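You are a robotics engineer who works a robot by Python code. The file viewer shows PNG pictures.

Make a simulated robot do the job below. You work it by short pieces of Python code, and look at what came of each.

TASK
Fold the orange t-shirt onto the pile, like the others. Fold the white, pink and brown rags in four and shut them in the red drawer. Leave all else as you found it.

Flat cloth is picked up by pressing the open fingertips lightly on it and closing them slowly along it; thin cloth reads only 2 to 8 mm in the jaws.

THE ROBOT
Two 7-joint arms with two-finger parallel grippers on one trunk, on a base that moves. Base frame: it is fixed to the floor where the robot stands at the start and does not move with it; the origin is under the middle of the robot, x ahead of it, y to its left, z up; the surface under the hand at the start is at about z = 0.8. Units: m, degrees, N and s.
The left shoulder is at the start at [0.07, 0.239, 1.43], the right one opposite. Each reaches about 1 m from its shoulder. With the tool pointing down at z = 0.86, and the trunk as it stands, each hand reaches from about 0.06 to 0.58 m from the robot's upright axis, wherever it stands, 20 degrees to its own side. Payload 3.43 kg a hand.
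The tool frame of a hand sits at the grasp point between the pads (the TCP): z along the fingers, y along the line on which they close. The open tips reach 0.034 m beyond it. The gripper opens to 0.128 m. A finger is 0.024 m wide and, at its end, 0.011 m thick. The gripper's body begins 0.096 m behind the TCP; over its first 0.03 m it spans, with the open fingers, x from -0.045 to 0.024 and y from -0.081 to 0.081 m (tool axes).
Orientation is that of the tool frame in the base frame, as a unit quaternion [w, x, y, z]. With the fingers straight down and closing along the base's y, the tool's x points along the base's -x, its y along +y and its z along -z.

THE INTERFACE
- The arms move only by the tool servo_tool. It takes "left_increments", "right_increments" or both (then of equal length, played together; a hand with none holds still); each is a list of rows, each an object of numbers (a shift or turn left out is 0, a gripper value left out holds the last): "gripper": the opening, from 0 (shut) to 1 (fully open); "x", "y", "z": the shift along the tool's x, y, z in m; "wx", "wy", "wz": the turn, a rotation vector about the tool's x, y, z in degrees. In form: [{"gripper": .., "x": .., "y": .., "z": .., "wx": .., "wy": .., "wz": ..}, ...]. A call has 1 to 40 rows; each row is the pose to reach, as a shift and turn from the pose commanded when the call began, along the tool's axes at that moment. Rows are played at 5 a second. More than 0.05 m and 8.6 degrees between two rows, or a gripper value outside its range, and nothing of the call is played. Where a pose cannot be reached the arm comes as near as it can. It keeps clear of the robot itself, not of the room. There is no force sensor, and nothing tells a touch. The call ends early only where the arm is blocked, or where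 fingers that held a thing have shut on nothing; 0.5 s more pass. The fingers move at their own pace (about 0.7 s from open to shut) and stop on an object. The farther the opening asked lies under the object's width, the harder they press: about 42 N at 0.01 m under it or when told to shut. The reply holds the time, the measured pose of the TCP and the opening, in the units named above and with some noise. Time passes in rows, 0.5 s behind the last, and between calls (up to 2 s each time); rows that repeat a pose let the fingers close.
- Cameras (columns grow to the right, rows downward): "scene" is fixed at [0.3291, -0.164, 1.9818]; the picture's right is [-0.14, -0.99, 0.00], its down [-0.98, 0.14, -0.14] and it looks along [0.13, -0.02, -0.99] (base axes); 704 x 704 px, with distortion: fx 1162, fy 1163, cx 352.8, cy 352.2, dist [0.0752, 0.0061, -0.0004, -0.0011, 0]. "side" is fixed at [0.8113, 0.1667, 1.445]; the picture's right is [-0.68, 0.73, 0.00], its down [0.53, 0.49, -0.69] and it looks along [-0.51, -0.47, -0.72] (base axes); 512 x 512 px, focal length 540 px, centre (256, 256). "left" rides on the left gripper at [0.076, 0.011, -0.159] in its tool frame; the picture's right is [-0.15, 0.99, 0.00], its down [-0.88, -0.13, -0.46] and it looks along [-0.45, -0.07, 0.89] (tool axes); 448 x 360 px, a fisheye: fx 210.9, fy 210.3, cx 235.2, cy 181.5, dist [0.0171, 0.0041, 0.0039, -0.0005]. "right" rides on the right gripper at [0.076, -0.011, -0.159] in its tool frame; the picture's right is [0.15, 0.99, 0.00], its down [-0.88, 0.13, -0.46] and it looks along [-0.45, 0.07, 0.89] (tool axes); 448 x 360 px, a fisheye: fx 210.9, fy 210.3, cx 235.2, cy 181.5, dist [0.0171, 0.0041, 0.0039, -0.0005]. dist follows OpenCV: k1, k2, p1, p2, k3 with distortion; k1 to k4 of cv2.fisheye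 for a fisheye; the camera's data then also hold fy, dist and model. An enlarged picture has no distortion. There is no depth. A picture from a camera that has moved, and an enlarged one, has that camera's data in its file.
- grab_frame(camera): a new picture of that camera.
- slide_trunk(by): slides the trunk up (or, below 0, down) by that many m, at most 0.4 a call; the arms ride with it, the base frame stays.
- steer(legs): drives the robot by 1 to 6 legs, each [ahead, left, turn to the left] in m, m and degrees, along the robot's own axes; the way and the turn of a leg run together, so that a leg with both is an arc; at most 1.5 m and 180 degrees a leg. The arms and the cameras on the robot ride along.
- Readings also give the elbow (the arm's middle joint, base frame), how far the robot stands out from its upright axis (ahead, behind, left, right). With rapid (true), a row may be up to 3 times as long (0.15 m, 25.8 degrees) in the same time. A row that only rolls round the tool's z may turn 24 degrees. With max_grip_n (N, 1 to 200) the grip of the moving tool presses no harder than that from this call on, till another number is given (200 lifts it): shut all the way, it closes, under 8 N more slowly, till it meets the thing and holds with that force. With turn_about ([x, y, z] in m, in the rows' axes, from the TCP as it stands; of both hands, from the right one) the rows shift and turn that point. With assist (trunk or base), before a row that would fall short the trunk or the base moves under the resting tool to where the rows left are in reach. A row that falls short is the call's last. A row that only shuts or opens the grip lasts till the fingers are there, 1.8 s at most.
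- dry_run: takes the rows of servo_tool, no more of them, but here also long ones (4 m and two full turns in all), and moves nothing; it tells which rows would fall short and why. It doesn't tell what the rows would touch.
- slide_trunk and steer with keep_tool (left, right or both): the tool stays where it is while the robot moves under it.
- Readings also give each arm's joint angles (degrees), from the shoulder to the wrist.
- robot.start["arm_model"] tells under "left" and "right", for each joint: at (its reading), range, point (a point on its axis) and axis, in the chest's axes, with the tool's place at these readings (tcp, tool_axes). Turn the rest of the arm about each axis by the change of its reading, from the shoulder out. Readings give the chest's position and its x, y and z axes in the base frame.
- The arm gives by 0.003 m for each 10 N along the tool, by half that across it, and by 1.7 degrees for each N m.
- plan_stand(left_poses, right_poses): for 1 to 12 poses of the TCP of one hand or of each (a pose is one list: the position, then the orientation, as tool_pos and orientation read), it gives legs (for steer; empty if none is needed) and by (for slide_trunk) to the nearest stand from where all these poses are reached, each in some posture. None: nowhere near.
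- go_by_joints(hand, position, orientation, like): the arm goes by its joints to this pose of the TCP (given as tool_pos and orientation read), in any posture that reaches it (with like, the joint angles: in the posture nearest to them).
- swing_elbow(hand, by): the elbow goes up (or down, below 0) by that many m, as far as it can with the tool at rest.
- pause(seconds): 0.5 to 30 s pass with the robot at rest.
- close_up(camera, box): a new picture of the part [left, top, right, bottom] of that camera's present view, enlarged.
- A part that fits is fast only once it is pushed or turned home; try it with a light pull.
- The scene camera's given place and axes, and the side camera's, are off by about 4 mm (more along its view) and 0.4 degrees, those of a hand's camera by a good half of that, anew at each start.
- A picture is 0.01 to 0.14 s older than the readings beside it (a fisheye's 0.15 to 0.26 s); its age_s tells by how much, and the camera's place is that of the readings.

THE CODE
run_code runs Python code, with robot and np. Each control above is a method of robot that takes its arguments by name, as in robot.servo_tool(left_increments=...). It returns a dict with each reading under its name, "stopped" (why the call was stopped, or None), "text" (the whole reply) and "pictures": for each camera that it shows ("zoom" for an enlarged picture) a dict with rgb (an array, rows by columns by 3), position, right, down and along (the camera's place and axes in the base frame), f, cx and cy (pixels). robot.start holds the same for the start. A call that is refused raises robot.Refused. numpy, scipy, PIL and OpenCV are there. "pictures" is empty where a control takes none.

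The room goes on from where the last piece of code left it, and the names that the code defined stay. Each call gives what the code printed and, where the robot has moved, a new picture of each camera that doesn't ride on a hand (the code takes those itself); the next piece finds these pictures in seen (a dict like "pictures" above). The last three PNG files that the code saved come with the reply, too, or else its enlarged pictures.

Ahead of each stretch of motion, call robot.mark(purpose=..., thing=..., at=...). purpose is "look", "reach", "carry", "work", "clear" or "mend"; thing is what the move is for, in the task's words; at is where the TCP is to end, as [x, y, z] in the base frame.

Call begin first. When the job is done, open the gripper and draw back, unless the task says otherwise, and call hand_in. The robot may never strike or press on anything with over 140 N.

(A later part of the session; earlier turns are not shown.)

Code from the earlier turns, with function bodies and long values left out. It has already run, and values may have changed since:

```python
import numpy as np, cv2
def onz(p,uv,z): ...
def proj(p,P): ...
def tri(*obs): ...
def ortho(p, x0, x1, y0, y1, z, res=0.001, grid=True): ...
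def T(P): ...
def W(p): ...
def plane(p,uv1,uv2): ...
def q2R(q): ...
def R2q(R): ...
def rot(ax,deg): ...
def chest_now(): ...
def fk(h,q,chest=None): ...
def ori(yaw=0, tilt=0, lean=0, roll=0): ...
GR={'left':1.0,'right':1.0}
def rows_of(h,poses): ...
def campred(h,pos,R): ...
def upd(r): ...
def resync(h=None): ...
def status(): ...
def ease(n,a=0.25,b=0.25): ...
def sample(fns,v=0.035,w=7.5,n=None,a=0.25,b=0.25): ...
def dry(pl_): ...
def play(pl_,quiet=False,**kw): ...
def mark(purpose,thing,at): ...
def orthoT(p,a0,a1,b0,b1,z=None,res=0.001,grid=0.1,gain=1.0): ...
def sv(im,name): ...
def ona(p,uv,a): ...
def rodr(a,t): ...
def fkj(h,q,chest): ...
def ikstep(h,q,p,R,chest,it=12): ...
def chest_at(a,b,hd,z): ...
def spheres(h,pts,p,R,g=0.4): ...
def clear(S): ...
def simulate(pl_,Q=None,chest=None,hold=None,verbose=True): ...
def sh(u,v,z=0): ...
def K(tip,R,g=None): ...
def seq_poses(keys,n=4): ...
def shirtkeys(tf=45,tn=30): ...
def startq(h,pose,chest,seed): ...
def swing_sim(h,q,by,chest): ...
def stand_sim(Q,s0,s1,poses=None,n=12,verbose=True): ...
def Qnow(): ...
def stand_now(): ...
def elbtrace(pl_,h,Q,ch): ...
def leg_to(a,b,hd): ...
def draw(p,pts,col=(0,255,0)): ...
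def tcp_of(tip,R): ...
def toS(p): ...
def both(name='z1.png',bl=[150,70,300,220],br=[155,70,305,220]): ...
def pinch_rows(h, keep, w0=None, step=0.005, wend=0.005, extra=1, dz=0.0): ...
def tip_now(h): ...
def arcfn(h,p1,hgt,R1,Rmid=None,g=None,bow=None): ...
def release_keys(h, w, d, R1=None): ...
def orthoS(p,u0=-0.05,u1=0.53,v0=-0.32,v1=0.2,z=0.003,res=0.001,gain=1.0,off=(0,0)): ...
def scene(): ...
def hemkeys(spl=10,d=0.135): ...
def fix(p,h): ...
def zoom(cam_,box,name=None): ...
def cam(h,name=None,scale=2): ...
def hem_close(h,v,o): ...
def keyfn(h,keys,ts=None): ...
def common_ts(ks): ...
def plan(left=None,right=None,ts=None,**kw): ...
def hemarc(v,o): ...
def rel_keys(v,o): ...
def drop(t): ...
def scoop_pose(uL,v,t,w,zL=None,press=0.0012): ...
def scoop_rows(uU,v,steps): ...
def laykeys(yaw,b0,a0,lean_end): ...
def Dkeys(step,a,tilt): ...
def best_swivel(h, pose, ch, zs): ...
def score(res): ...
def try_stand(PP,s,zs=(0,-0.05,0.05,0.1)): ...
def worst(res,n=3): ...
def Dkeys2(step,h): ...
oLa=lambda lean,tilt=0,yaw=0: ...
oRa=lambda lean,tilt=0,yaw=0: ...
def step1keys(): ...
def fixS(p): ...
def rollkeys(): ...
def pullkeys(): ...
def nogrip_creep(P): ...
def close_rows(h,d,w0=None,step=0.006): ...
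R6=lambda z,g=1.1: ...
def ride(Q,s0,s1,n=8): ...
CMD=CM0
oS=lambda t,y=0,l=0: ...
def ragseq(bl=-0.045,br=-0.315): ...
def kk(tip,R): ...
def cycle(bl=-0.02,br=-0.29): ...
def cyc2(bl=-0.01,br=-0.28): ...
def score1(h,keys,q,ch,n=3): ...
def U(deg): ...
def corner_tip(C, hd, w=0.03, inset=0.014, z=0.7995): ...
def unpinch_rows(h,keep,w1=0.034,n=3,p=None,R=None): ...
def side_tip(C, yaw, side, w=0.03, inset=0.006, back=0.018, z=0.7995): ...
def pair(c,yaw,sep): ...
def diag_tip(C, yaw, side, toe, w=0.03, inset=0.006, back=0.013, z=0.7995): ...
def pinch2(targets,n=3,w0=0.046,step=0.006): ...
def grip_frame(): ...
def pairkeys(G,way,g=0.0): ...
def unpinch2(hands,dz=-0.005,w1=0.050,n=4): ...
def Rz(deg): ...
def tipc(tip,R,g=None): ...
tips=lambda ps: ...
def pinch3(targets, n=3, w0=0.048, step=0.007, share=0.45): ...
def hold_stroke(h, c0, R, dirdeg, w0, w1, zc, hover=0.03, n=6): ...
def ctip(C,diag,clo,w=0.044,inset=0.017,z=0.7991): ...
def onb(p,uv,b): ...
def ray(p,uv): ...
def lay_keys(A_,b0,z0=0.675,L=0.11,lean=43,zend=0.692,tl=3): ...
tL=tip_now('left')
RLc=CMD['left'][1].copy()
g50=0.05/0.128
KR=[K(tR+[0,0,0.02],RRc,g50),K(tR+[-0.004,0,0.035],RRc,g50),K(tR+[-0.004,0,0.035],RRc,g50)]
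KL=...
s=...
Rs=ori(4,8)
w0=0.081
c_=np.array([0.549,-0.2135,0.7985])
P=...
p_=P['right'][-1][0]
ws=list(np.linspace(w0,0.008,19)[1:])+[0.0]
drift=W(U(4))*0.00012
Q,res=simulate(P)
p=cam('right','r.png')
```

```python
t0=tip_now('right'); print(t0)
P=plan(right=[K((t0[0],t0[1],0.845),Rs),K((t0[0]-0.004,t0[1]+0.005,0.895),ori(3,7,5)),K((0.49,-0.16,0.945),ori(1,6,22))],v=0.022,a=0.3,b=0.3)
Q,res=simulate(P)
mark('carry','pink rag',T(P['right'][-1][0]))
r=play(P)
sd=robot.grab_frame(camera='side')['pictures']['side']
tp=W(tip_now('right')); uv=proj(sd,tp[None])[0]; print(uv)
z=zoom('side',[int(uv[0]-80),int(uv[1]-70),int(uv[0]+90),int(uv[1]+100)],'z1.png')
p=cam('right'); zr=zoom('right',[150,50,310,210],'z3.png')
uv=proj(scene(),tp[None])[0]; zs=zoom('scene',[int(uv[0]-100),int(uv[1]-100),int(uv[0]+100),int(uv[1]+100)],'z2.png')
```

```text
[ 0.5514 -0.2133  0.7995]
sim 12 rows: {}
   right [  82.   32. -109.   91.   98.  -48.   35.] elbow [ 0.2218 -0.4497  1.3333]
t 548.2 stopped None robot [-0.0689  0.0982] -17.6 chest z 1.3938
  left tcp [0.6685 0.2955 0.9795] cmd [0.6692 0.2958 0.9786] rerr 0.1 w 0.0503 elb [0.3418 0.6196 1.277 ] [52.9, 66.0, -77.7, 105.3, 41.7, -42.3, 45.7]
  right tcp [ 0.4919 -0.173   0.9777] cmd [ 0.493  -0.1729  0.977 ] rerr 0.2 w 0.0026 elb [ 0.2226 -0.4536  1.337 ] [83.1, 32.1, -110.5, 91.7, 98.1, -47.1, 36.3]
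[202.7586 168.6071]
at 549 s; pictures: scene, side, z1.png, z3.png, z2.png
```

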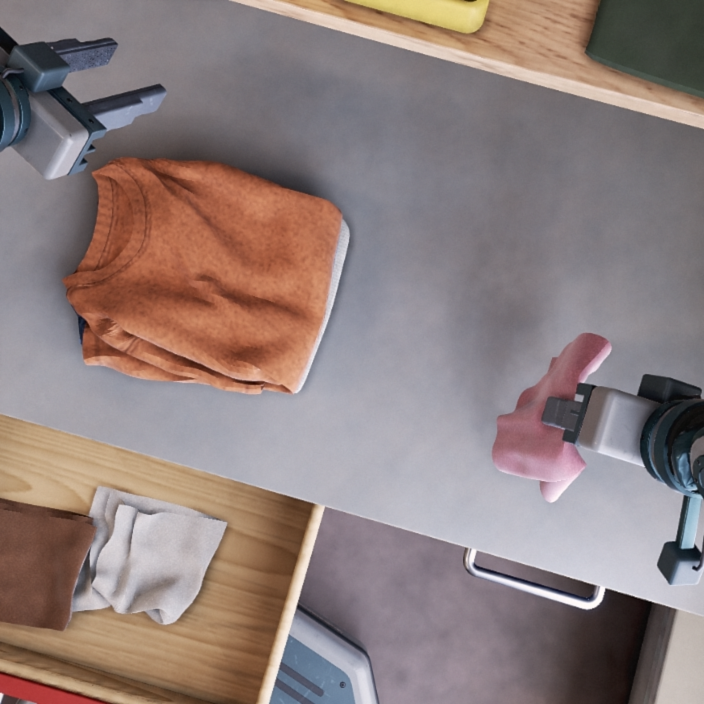

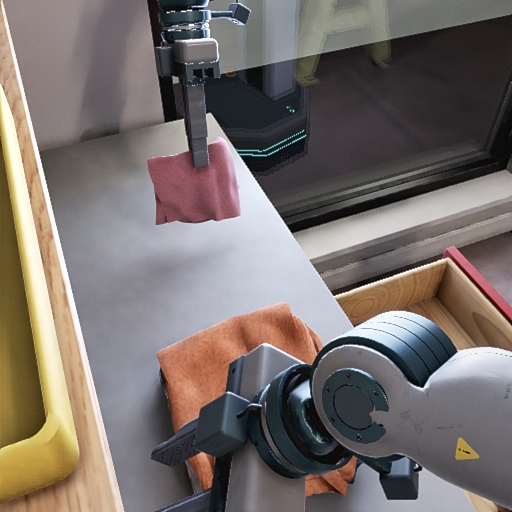

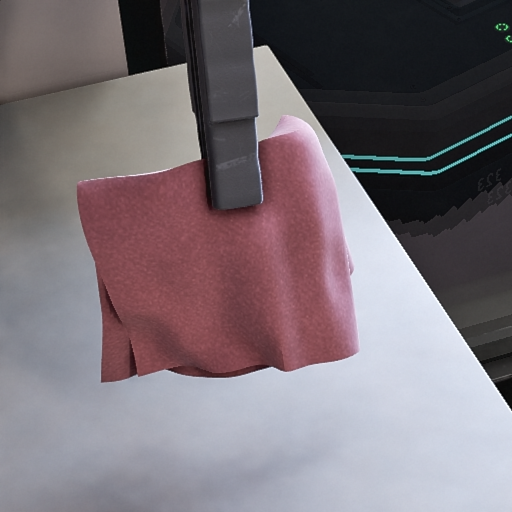

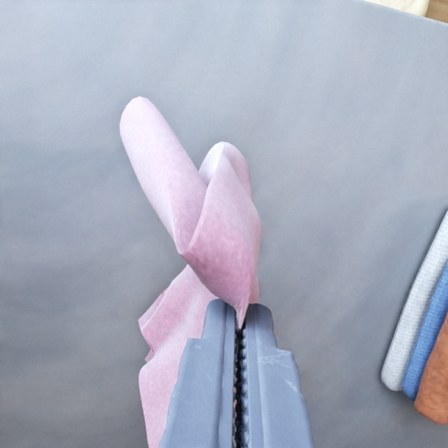

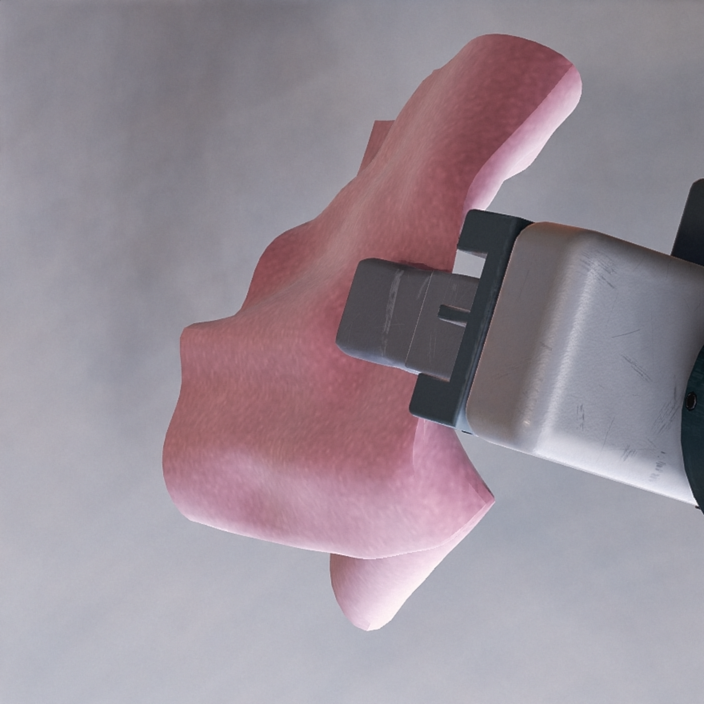

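```python
for nm,u1,u2 in [('far bottom',(101,382),(375,121)),('near bottom',(358,351),(190,520)),('far top',(79,182),(572,64)),('near top',(284,115),(494,499))]:
    X,e=tri((z,u1),(zs,u2)); print(nm,T(X)-tip_now('right'),np.round(e,4))
X,e=tri((zr,(135,97)),(zs,(370,630))); print('right near bottom',T(X)-tip_now('right'),e)
print(T(onz(zr,[(140,322),(146,360),(140,372)],0.86))-tip_now('right'))
```

```text
far bottom [ 0.0799 -0.0039 -0.0917] [0.0053 0.0053]
near bottom [-0.0487  0.0204 -0.0927] [0.0033 0.0033]
far top [ 0.0782 -0.0295  0.0219] [0.0042 0.0042]
near top [-0.0323 -0.0363  0.0279] [0.004 0.004]
right near bottom [-0.0653 -0.0324 -0.0722] [0.0029114514945871965, 0.0029114514945872364]
[[ 0.0488 -0.0212 -0.085 ]
 [ 0.0757 -0.016  -0.085 ]
 [ 0.0845 -0.0193 -0.085 ]]
at 549 s; pictures: none, as the robot has not moved
```

```python
A_=0.214; ln=45
keys=[K((0.385,-0.04,0.945),ori(1,5,34)),K((0.27,0.13,0.91),ori(0,4,42)),K((0.224,0.31,0.835),ori(0,3,ln)),K((A_,0.388,0.793),ori(0,3,ln))]
b0=0.388; z0=0.686
lay=[K((A_,b0-d,z0+h),ori(0,3,ln)) for d,h in [(0.01,0.090),(0.034,0.076),(0.062,0.056),(0.084,0.034),(0.096,0.017)]]
Q,res=simulate(plan(right=keys+lay,v=0.04))
P=plan(right=keys,v=0.04,a=0.25,b=0.4)
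mark('carry','pink rag',lay[-1][0])
r=play(P)
p=cam('right','r.png'); zr=zoom('right',[150,50,300,200],'z1.png')
```

```text
sim 29 rows: {'right drawerF': (0.031, 28, 'cam'), 'right trunk': (0.035, 28, '')}
   right [  37.    2. -114.   83.   32.  -24.   90.] elbow [ 0.1653 -0.2026  1.0419]
t 554.1 stopped None robot [-0.0689  0.0982] -17.6 chest z 1.3937
  left tcp [0.6686 0.2955 0.9795] cmd [0.6692 0.2958 0.9786] rerr 0.1 w 0.0503 elb [0.3426 0.6177 1.276 ] [53.0, 65.7, -77.7, 105.3, 41.7, -42.6, 45.8]
  right tcp [0.2135 0.3646 0.8177] cmd [0.2147 0.3639 0.8171] rerr 0.3 w 0.0026 elb [ 0.1799 -0.1353  1.048 ] [36.0, -7.8, -107.9, 87.8, 31.4, -39.2, 94.1]
at 554 s; pictures: scene, side, r.png, z1.png
```

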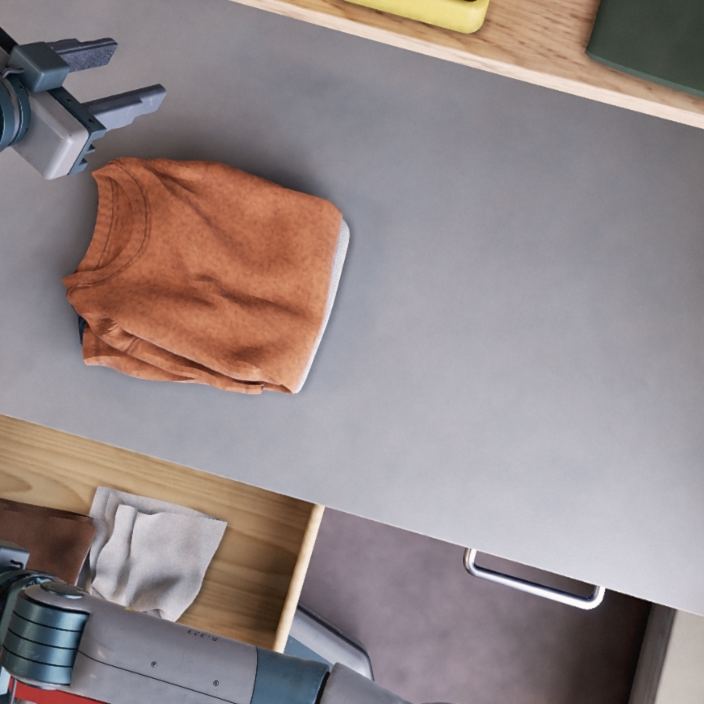

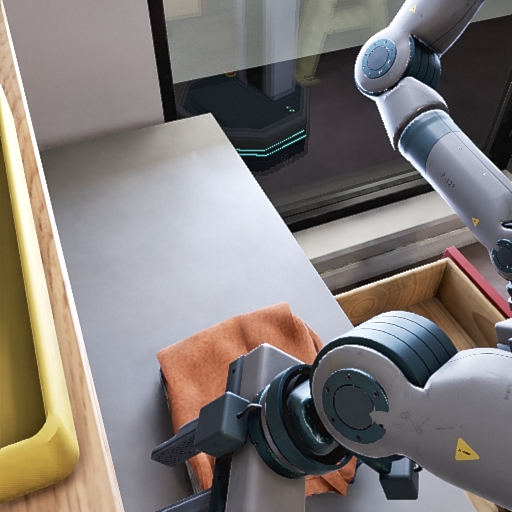

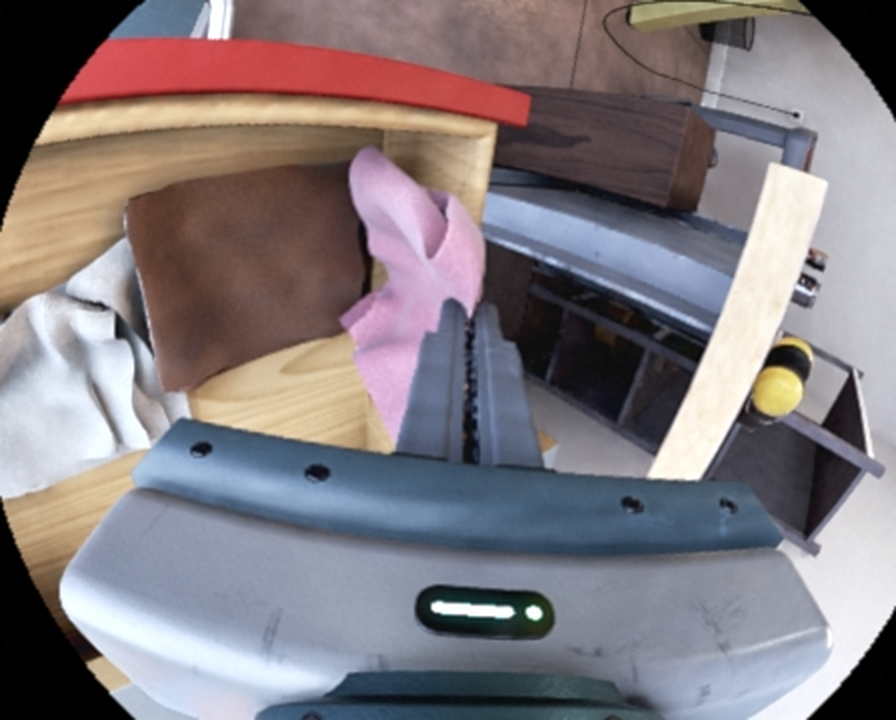

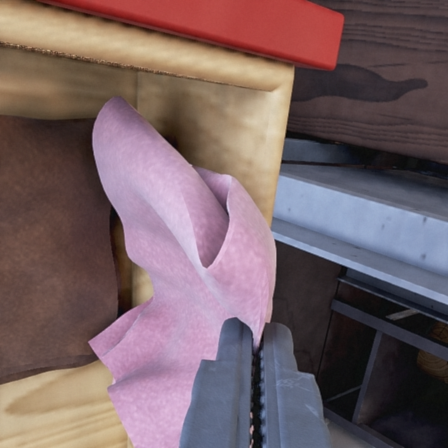

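```python
print(T(onz(p,[(170,160),(176,175),(184,74)],0.708)))
print(T(onz(p,[(182,85),(184,135),(84,196),(64,100)],0.688)))
lay=[K((A_,b0-d,z0+h),ori(0,3,ln)) for d,h in [(0.013,0.091),(0.038,0.077),(0.065,0.057),(0.086,0.036),(0.097,0.019)]]
P=plan(right=lay,v=0.014,a=0.2,b=0.25); print(len(P['right']))
r=play(P)
p=cam('right','r.png'); zr=zoom('right',[195,75,325,205],'z1.png'); zs=zoom('scene',[0,470,170,640],'z2.png')
```

```text
[[0.2454 0.3657 0.708 ]
 [0.2696 0.3748 0.708 ]
 [0.1398 0.3787 0.708 ]]
[[0.1548 0.3895 0.688 ]
 [0.223  0.3978 0.688 ]
 [0.2734 0.2538 0.688 ]
 [0.1604 0.2507 0.688 ]]
12
t 556.9 stopped None robot [-0.0689  0.0982] -17.6 chest z 1.3939
  left tcp [0.6686 0.2956 0.9794] cmd [0.6692 0.2958 0.9786] rerr 0.1 w 0.0503 elb [0.3426 0.6177 1.276 ] [52.9, 65.7, -77.7, 105.2, 41.7, -42.5, 45.7]
  right tcp [0.2138 0.2662 0.7293] cmd [0.2147 0.2669 0.7291] rerr 0.3 w 0.0026 elb [ 0.1599 -0.2056  1.039 ] [35.8, 1.9, -112.6, 83.2, 33.4, -24.9, 88.1]
at 557 s; pictures: scene, side, r.png, z1.png, z2.png
```

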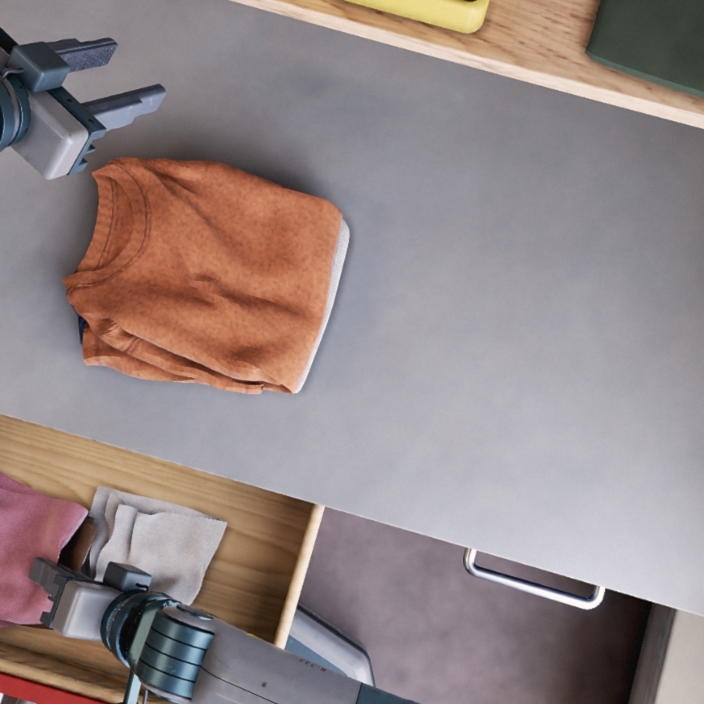

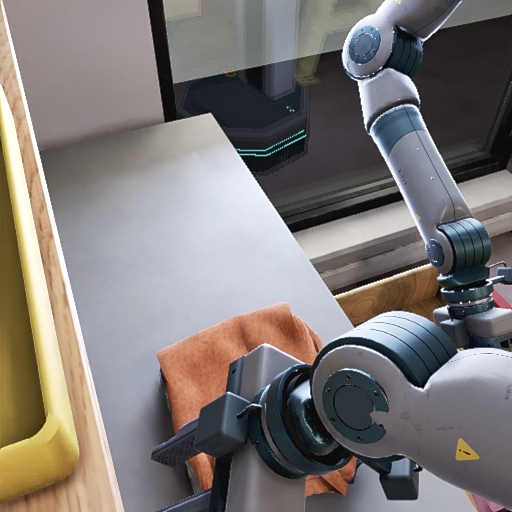

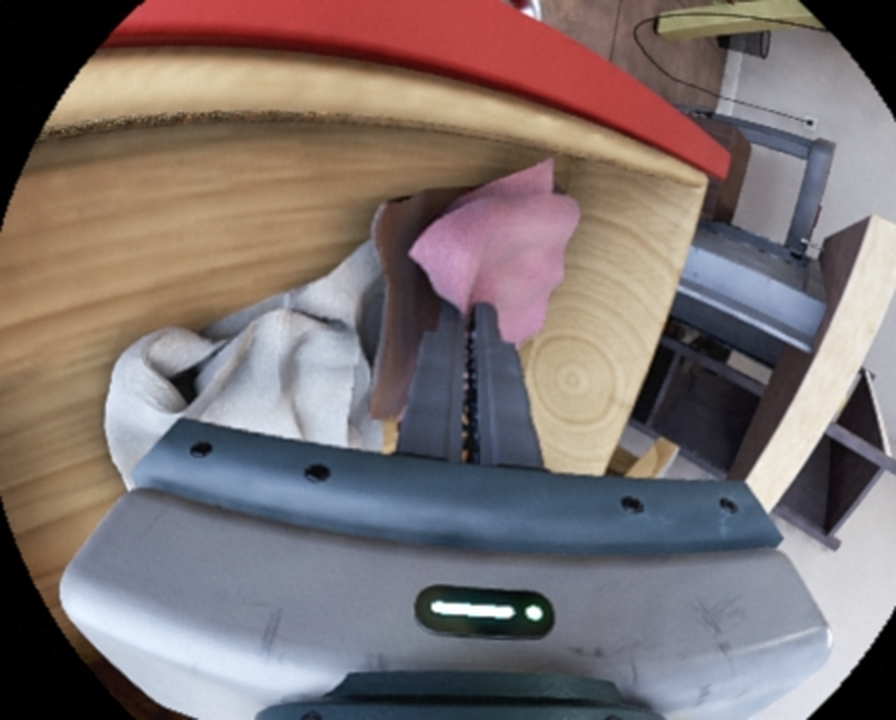

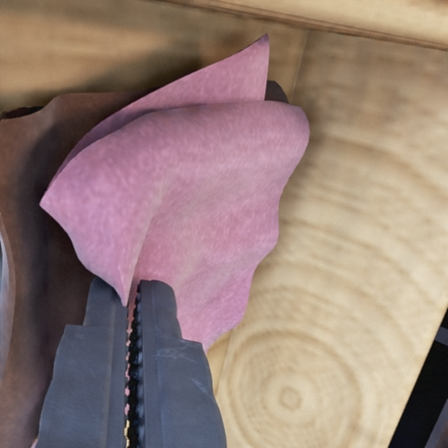

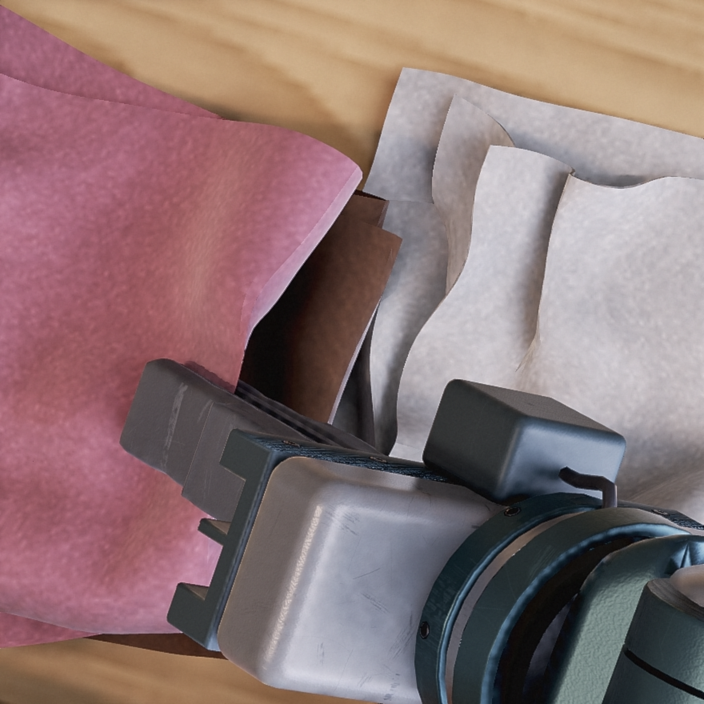

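```python
p0,R_=CMD['right']
rr=unpinch_rows('right',U(-90),w1=0.022,n=2)
zt=R_[:,2]; pe=rr[-1][0]
rows=[(p0,R_,rr[0][2])]+[(rr[0][0],R_,rr[1][2]),(rr[1][0],R_,rr[1][2])]
for d in (0.008,0.022,0.04,0.06,0.08,0.095,0.102):
    rows.append((pe-zt*d+np.array([0,0,max(0,d-0.04)*0.4]),R_,0.022/0.128))
P={'right':rows}; Q,res=simulate(P)
mark('clear','pink rag',T(rows[-1][0]))
r=play(P)
p=cam('right','r.png'); zs=zoom('scene',[0,440,240,680],'z2.png')
zr=zoom('right',[130,65,290,225],'z1.png')
```

```text
sim 10 rows: {'right drawerF': (0.033, 0, 'cam'), 'right trunk': (0.027, 9, '')}
   right [  42.   14. -109.  108.   32.  -37.   93.] elbow [ 0.1701 -0.2945  1.0758]
t 559.6 stopped None robot [-0.0689  0.0982] -17.6 chest z 1.3934
  left tcp [0.6686 0.2957 0.9794] cmd [0.6692 0.2958 0.9786] rerr 0.1 w 0.0503 elb [0.3422 0.6187 1.276 ] [53.0, 65.8, -77.7, 105.2, 41.8, -42.5, 45.7]
  right tcp [0.2086 0.2009 0.833 ] cmd [0.2093 0.2016 0.8326] rerr 0.2 w 0.0215 elb [ 0.1699 -0.2965  1.073 ] [42.3, 13.2, -108.8, 107.9, 31.2, -37.2, 93.3]
at 560 s; pictures: scene, side, r.png, z2.png, z1.png
```

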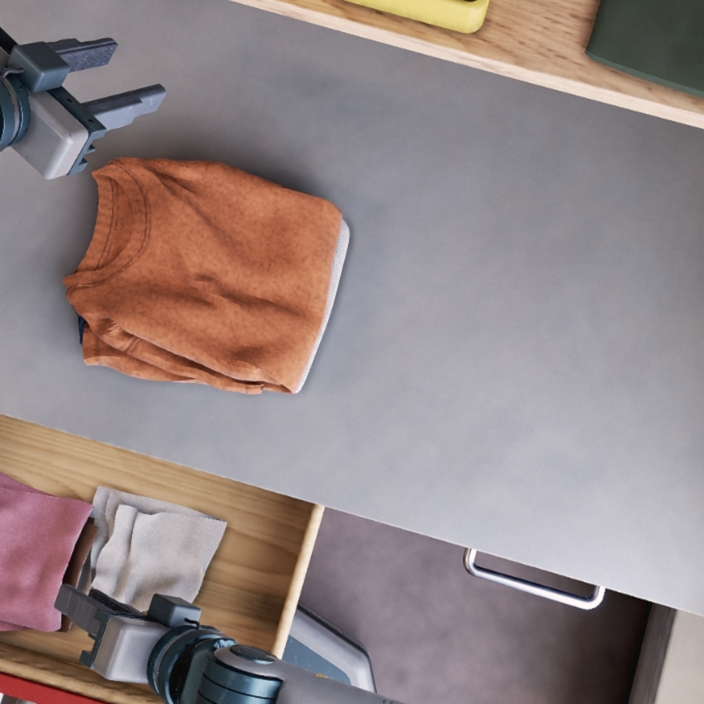

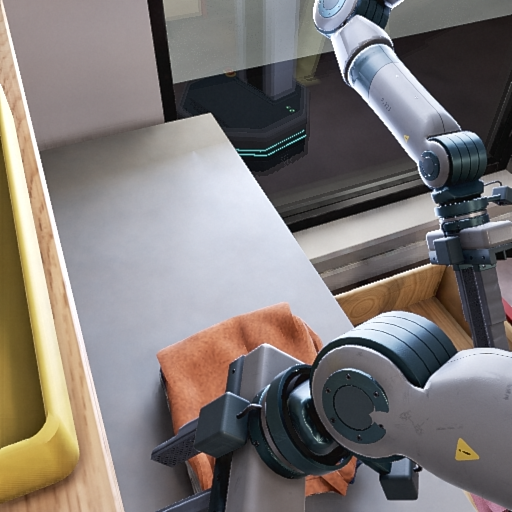

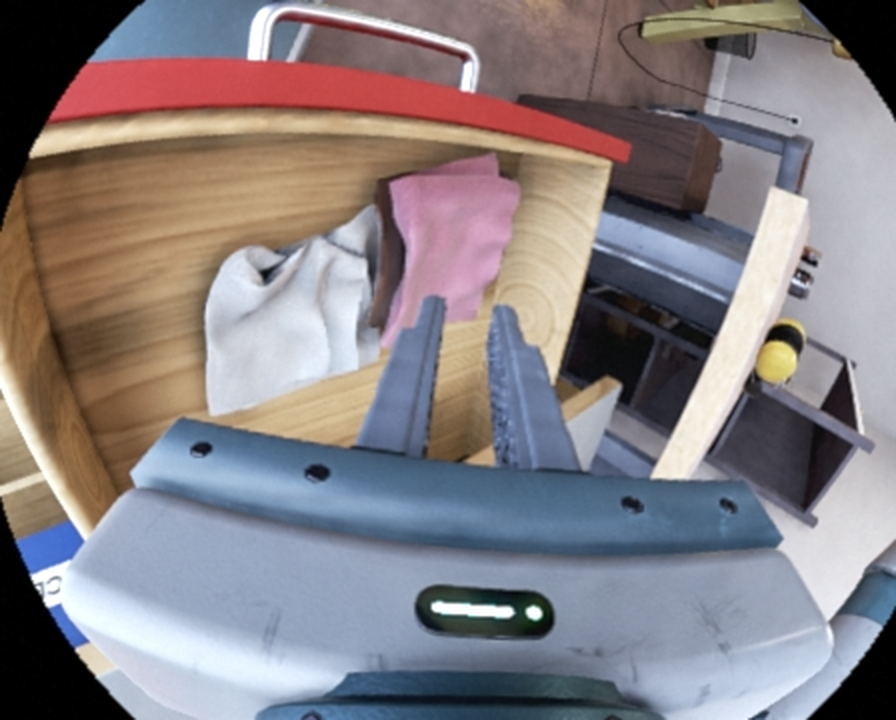

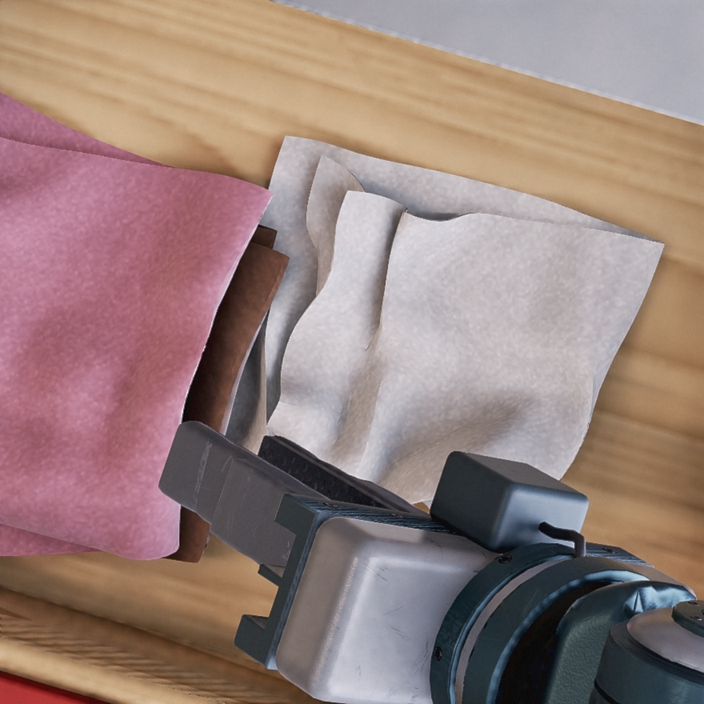

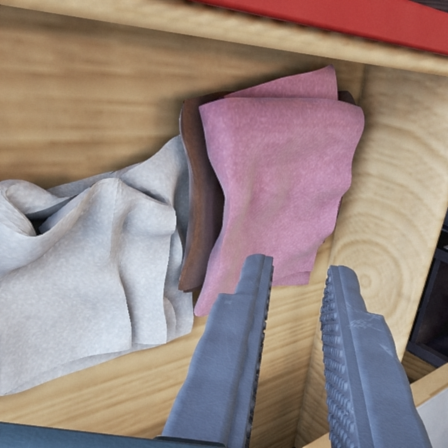

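```python
zr1=zoom('right',[180,65,275,180],'z1.png'); zr2=zoom('right',[90,95,205,215],'z3.png')
s=fixS(scene())
sv(np.hstack([orthoT(p,0.10,0.36,0.08,0.44,z=0.695,res=0.0006,grid=0.05),orthoT(s,0.10,0.36,0.08,0.44,z=0.695,res=0.0006,grid=0.05)]),'o.png')
```

```text
at 560 s; pictures: z1.png, z3.png, o.png
```

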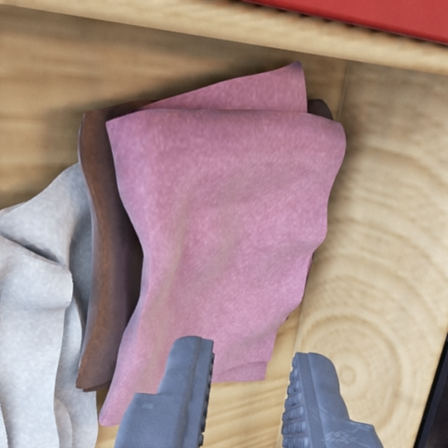

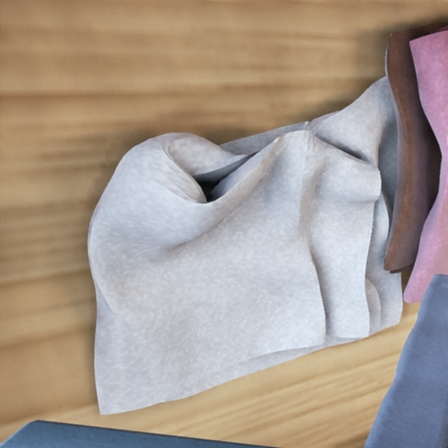

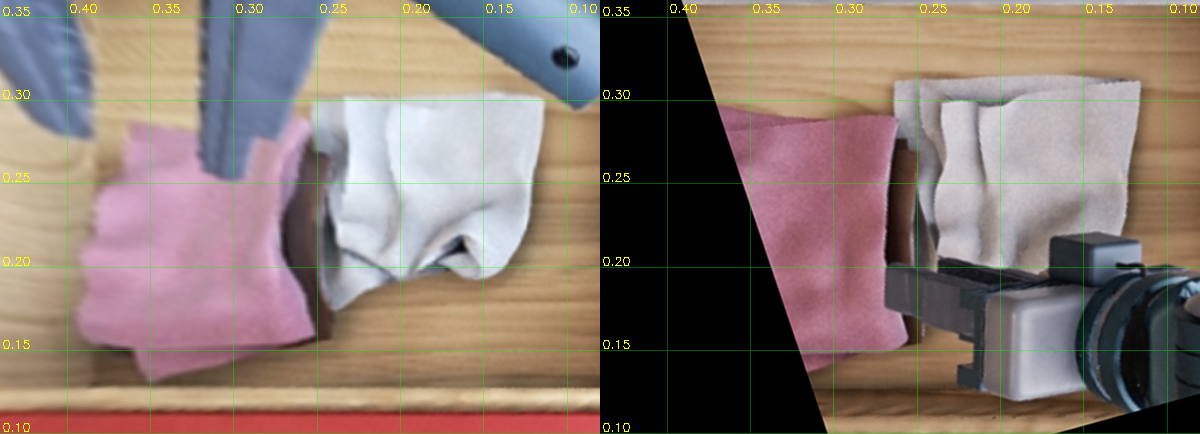

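```python
zs=fixS(zoom('scene',[70,470,240,640],'z2.png'))
zr2=zoom('right',[95,100,195,210],'z3.png')
sv(cv2.resize(zr2['rgb'],None,fx=2,fy=2,interpolation=cv2.INTER_CUBIC),'z3.png')
```

```text
at 560 s; pictures: z2.png, z3.png
```

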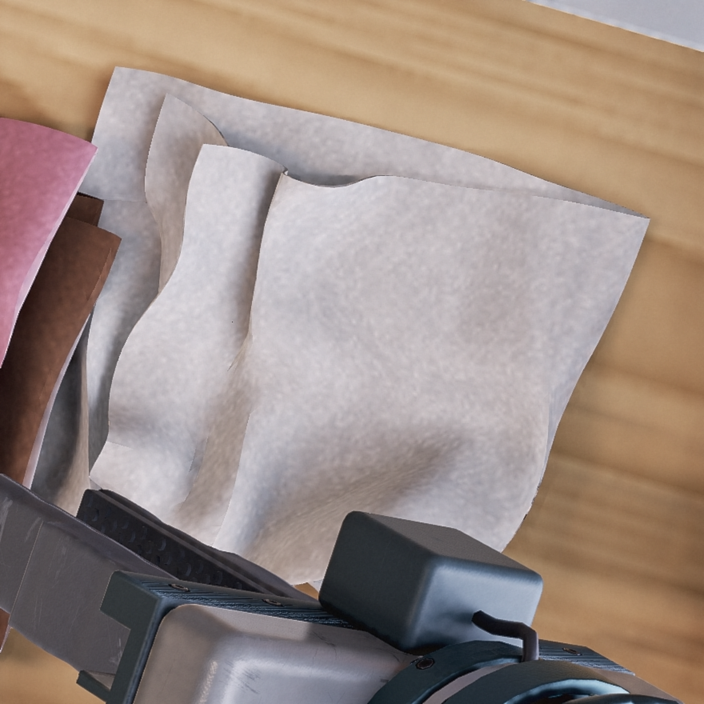

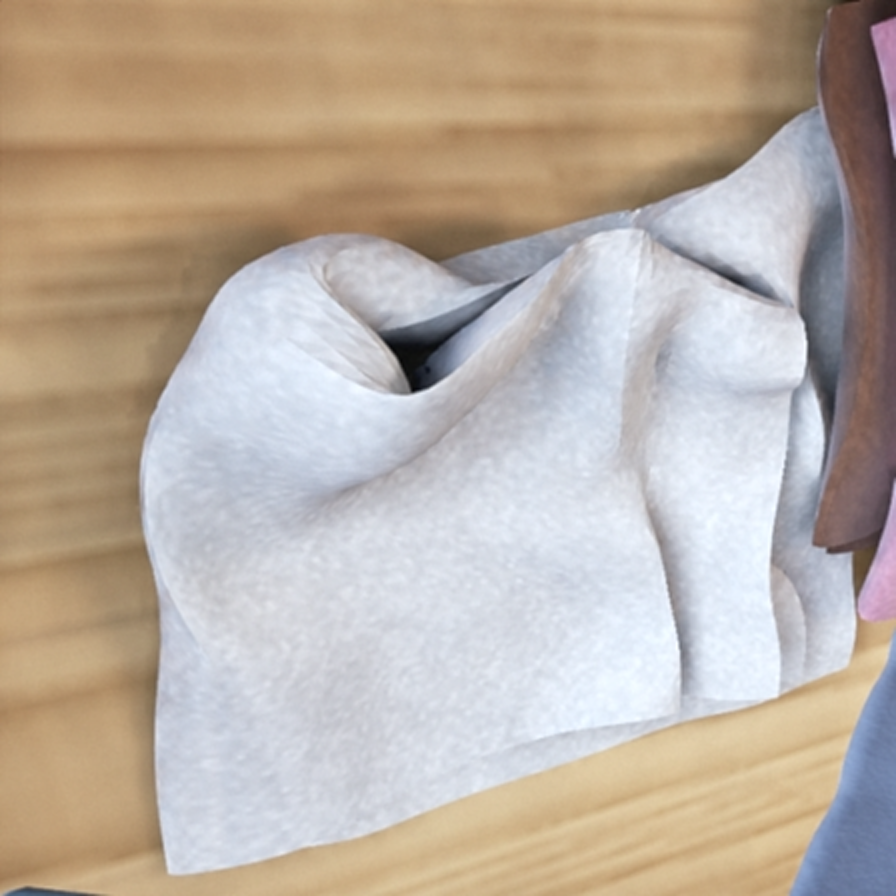

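```python
for nm,u1,u2 in [('pleat end',(285,172),(680,715)),('L4 corner',(203,145),(778,698)),('L1 corner',(115,67),(850,662)),('bump',(108,405),(803,375)),('near corner top',(90,480),(795,305)),('spine far',(650,218),(168,873)),('pleat mid',(248,345),(632,470)),('pleat near',(215,545),(640,232))]:
    X,e=tri((zs,u1),(zr2,np.array(u2)/2)); print(nm,T(X),np.round(e,4))
for zz in (0.69,0.70,0.71): print(zz,T(onz(zr2,[(205,196),(160,120)],zz)))
```

```text
pleat end [0.2976 0.2095 0.6987] [0.0015 0.0015]
L4 corner [0.2988 0.2317 0.7016] [0.0016 0.0016]
L1 corner [0.3109 0.2652 0.68  ] [0.0011 0.0011]
bump [0.2265 0.238  0.6964] [0.0001 0.0001]
near corner top [0.2087 0.2342 0.7016] [0.0018 0.0018]
spine far [0.3111 0.1164 0.6815] [0.0005 0.0005]
pleat mid [0.2499 0.2103 0.6772] [0.0003 0.0003]
pleat near [0.1978 0.203  0.6939] [0.0029 0.0029]
0.69 [[0.2222 0.1648 0.69  ]
 [0.1957 0.1544 0.69  ]]
0.7 [[0.2182 0.1616 0.7   ]
 [0.1928 0.1516 0.7   ]]
0.71 [[0.2143 0.1583 0.71  ]
 [0.1899 0.1488 0.71  ]]
at 560 s; pictures: none, as the robot has not moved
```

```python
Rw=ori(0,8,2)
w0,w1=0.042,0.070
c0=np.array([0.272,0.2145-w0/2,0.0])
sav=[CMD['right'][0].copy(),CMD['right'][1].copy()]; g_=GR['right']
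P0=plan(right=[K((0.25,0.205,0.765),ori(0,7,18),w0/0.128),K((c0[0],c0[1],0.715),Rw,w0/0.128),K((c0[0],c0[1],0.6745),Rw,w0/0.128)],v=0.025,a=0.25,b=0.35)
p_=P0['right'][-1][0]; y_=Rw[:,1]*np.sign(Rw[:,1]@W(U(90)))
ws=list(np.linspace(w0,w1,6)[1:]); ps=[p_+y_*(w-w0)/2 for w in ws]
P0['right']+=[(q,Rw,w/0.128) for q,w in zip(ps+[ps[-1]+np.array([0,0,0.0004])],[w0]+ws)]
Q,res=simulate(P0); print({k:v for k,v in res.items() if 'drawer' in k or 'table' in k}); r_=dry(P0)
```

```text
sim 16 rows: {'right lim': (10.625, 14, 'j2'), 'right trunk': (0.029, 0, '')}
   right [  42.  -12. -116.   76.   37.  -69.   93.] elbow [ 0.2172 -0.1096  1.08  ]
{'right table': (0.051, 9, 'motor'), 'right drawer': (0.111, 13, 'body'), 'right drawerF': (0.074, 12, 'cam'), 'right drawerR': (0.081, 9, 'body'), 'right drawerL': (0.131, 14, 'body')}
16 rows: every row is in reach
at 560 s; pictures: scene, side
```

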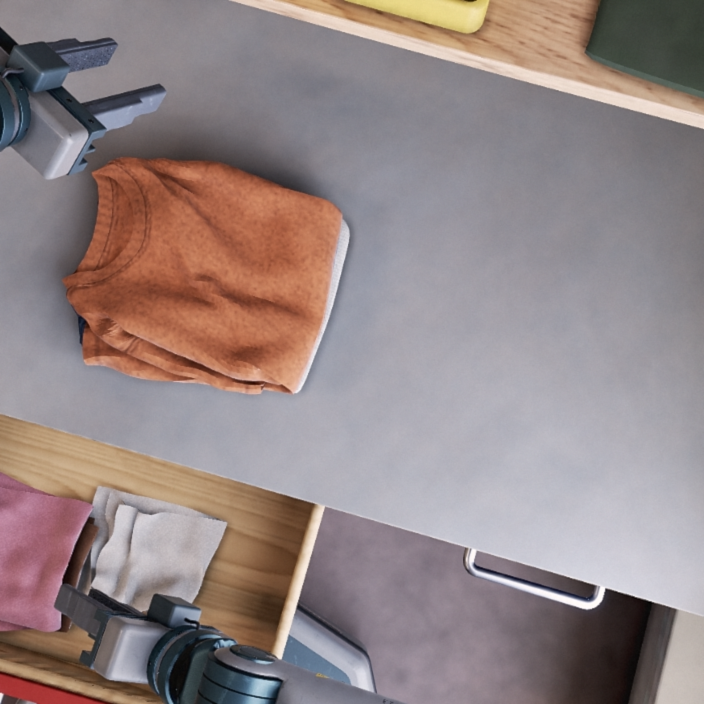

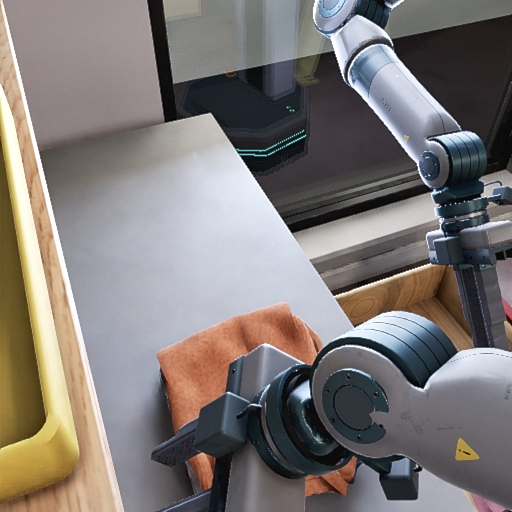

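```python
mark('work','white rag',T(P0['right'][-1][0]))
r=play(P0)
p=cam('right','r.png'); zr=zoom('right',[160,80,320,240],'z1.png'); zs=fixS(zoom('scene',[50,450,250,650],'z2.png'))
```

```text
t 563.0 stopped None robot [-0.069   0.0982] -17.6 chest z 1.3938
  left tcp [0.6684 0.2955 0.9794] cmd [0.6692 0.2958 0.9786] rerr 0.2 w 0.0503 elb [0.3426 0.6177 1.276 ] [52.9, 65.7, -77.7, 105.2, 41.7, -42.6, 45.7]
  right tcp [0.2759 0.2048 0.712 ] cmd [0.2764 0.2063 0.7103] rerr 0.6 w 0.0703 elb [ 0.2149 -0.1131  1.079 ] [42.1, -12.4, -116.0, 75.6, 36.7, -69.5, 92.4]
at 563 s; pictures: scene, side, r.png, z1.png, z2.png
```

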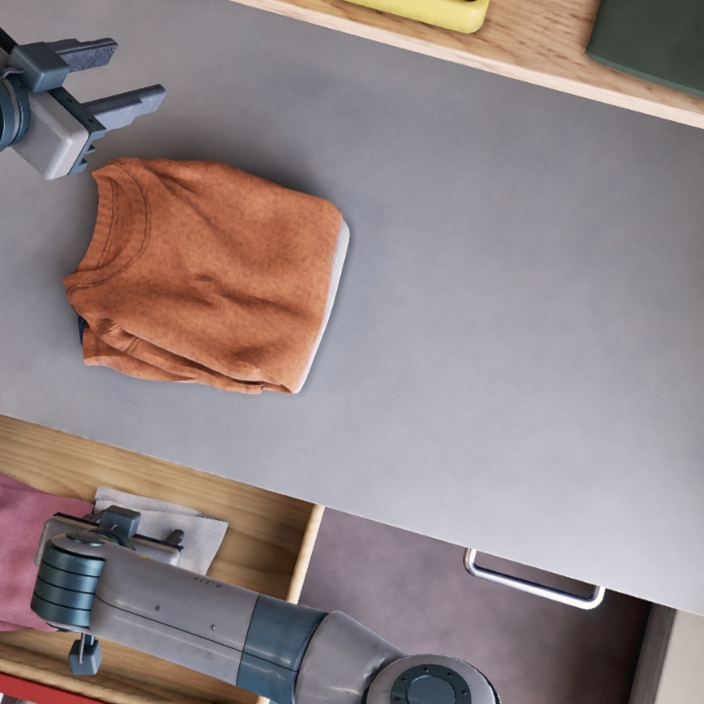

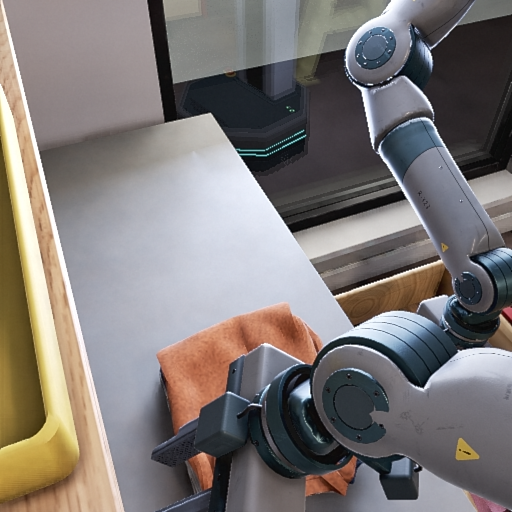

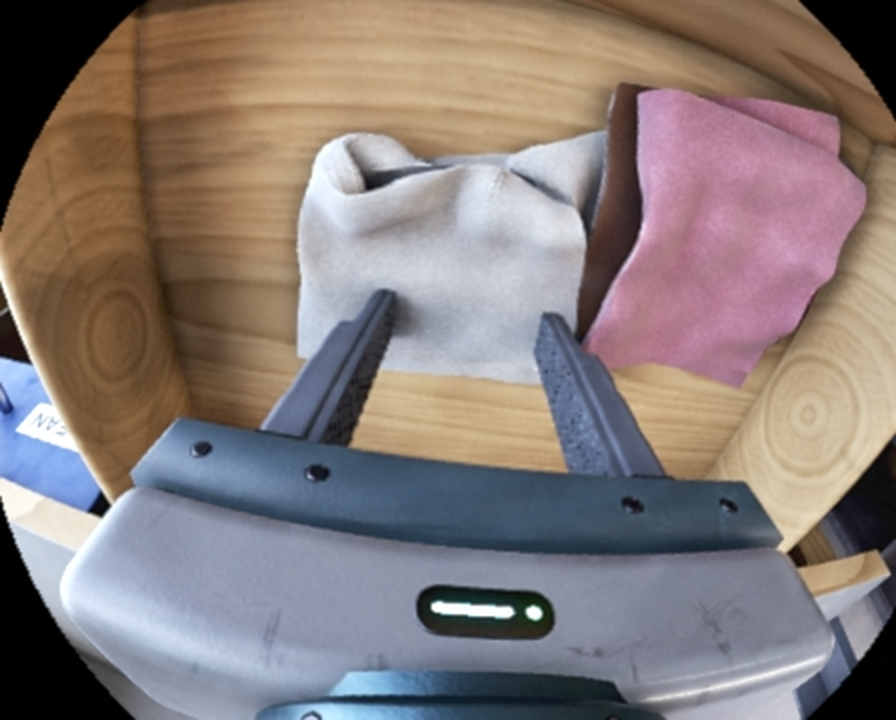

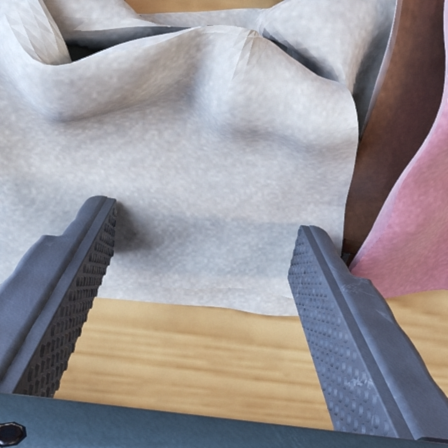

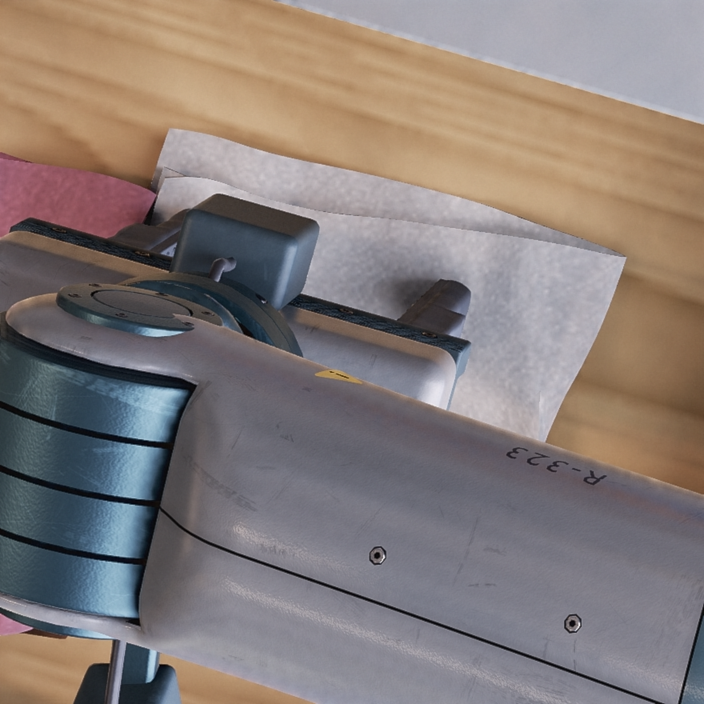

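```python
zr0=zoom('right',[135,45,245,155],'z3.png'); pA=p
t0=tip_now('right')
P=plan(right=[K(t0+[0,0,0.02],Rw),K(t0+[-0.025,-0.012,0.055],ori(0,6,2))],v=0.02,a=0.3,b=0.4)
mark('clear','white rag',T(P['right'][-1][0]))
r=play(P)
p=cam('right','r.png'); zr=zoom('right',[160,90,300,230],'z1.png')
```

```text
t 564.5 stopped None robot [-0.0689  0.0982] -17.6 chest z 1.3933
  left tcp [0.6685 0.2956 0.9794] cmd [0.6692 0.2958 0.9786] rerr 0.1 w 0.0503 elb [0.3426 0.6177 1.276 ] [53.0, 65.8, -77.7, 105.3, 41.7, -42.6, 45.8]
  right tcp [0.2494 0.1936 0.7652] cmd [0.2503 0.1943 0.7649] rerr 0.3 w 0.0703 elb [ 0.232  -0.1416  1.093 ] [45.9, -9.4, -114.9, 89.5, 38.8, -76.8, 97.6]
at 565 s; pictures: scene, side, z3.png, r.png, z1.png
```

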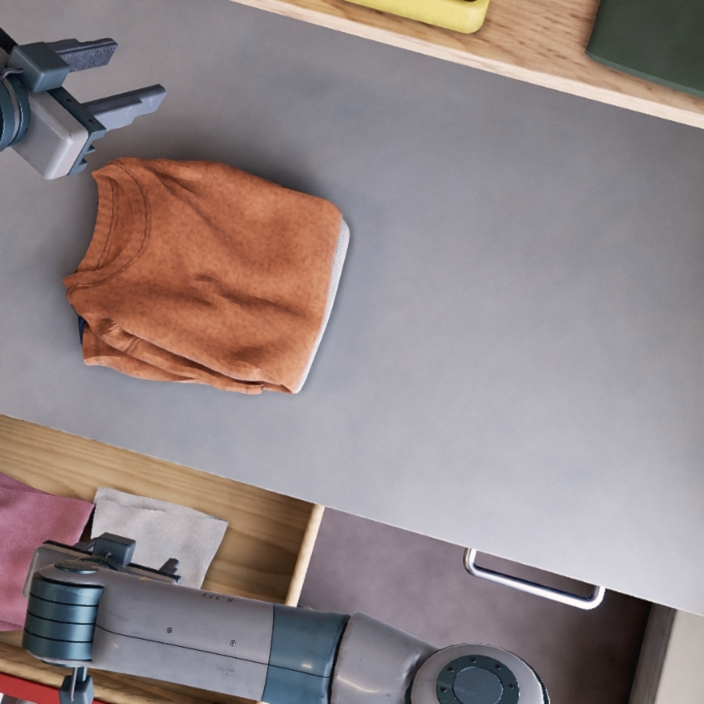

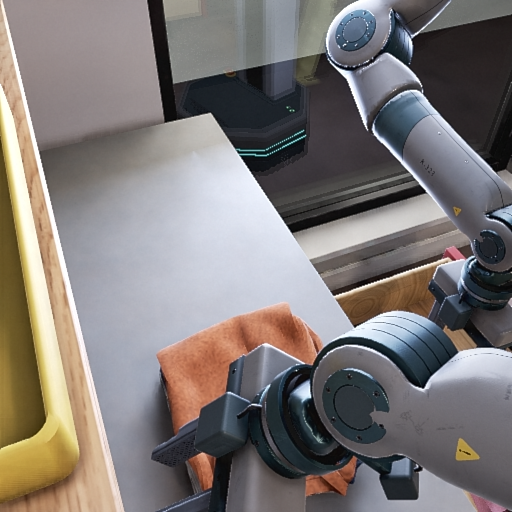

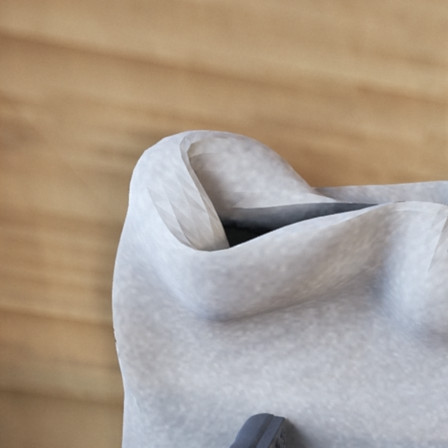

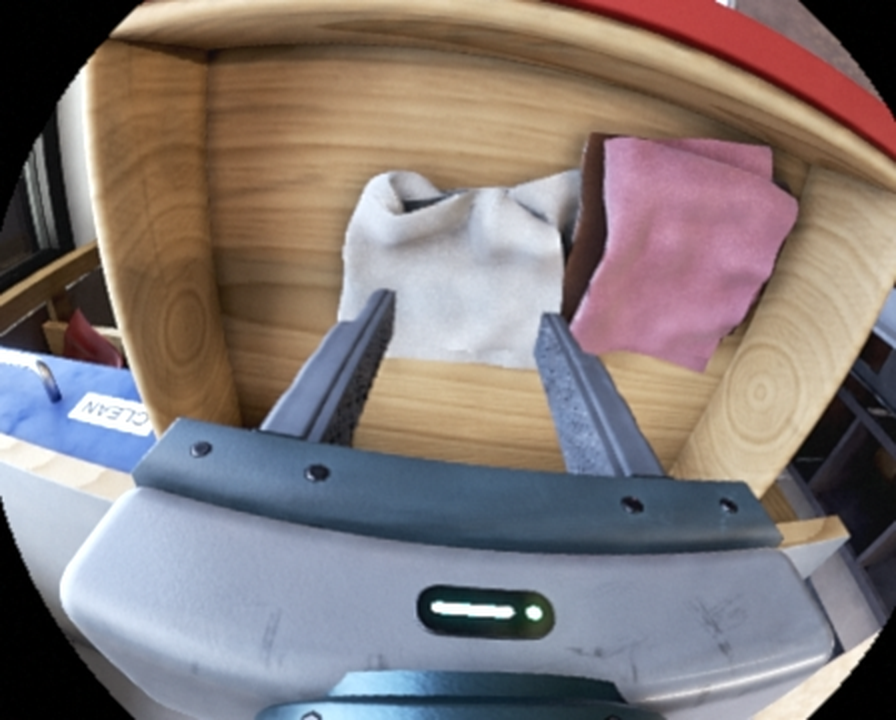

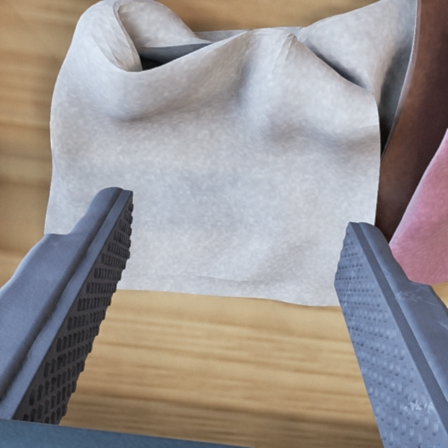

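```python
zr1=zoom('right',[165,70,285,190],'z1.png')
sv(cv2.resize(zr1['rgb'],None,fx=2,fy=2,interpolation=cv2.INTER_CUBIC),'z1.png')
for nm,u1,u2 in [('V',(226,247),(141,71)),('loop',(186,143),(116,3))]:
    X,e=tri((zr0,u1),(zr,u2)); print(nm,T(X),np.round(e,4))
X,e=tri((pA,(251,83)),(p,(251,93.5))); print('peak',T(X),e)
sv(np.hstack([orthoT(p,0.14,0.34,0.08,0.30,z=0.70,res=0.0004,grid=0.02),orthoT(pA,0.14,0.34,0.08,0.30,z=0.70,res=0.0004,grid=0.02)]),'o.png')
```

```text
V [0.2176 0.1541 0.6852] [0.0027 0.0027]
loop [0.1981 0.1418 0.6711] [0.0024 0.0024]
peak [0.2501 0.2464 0.3174] [0.002134035858123293, 0.002134035858123321]
at 565 s; pictures: z1.png, o.png
```

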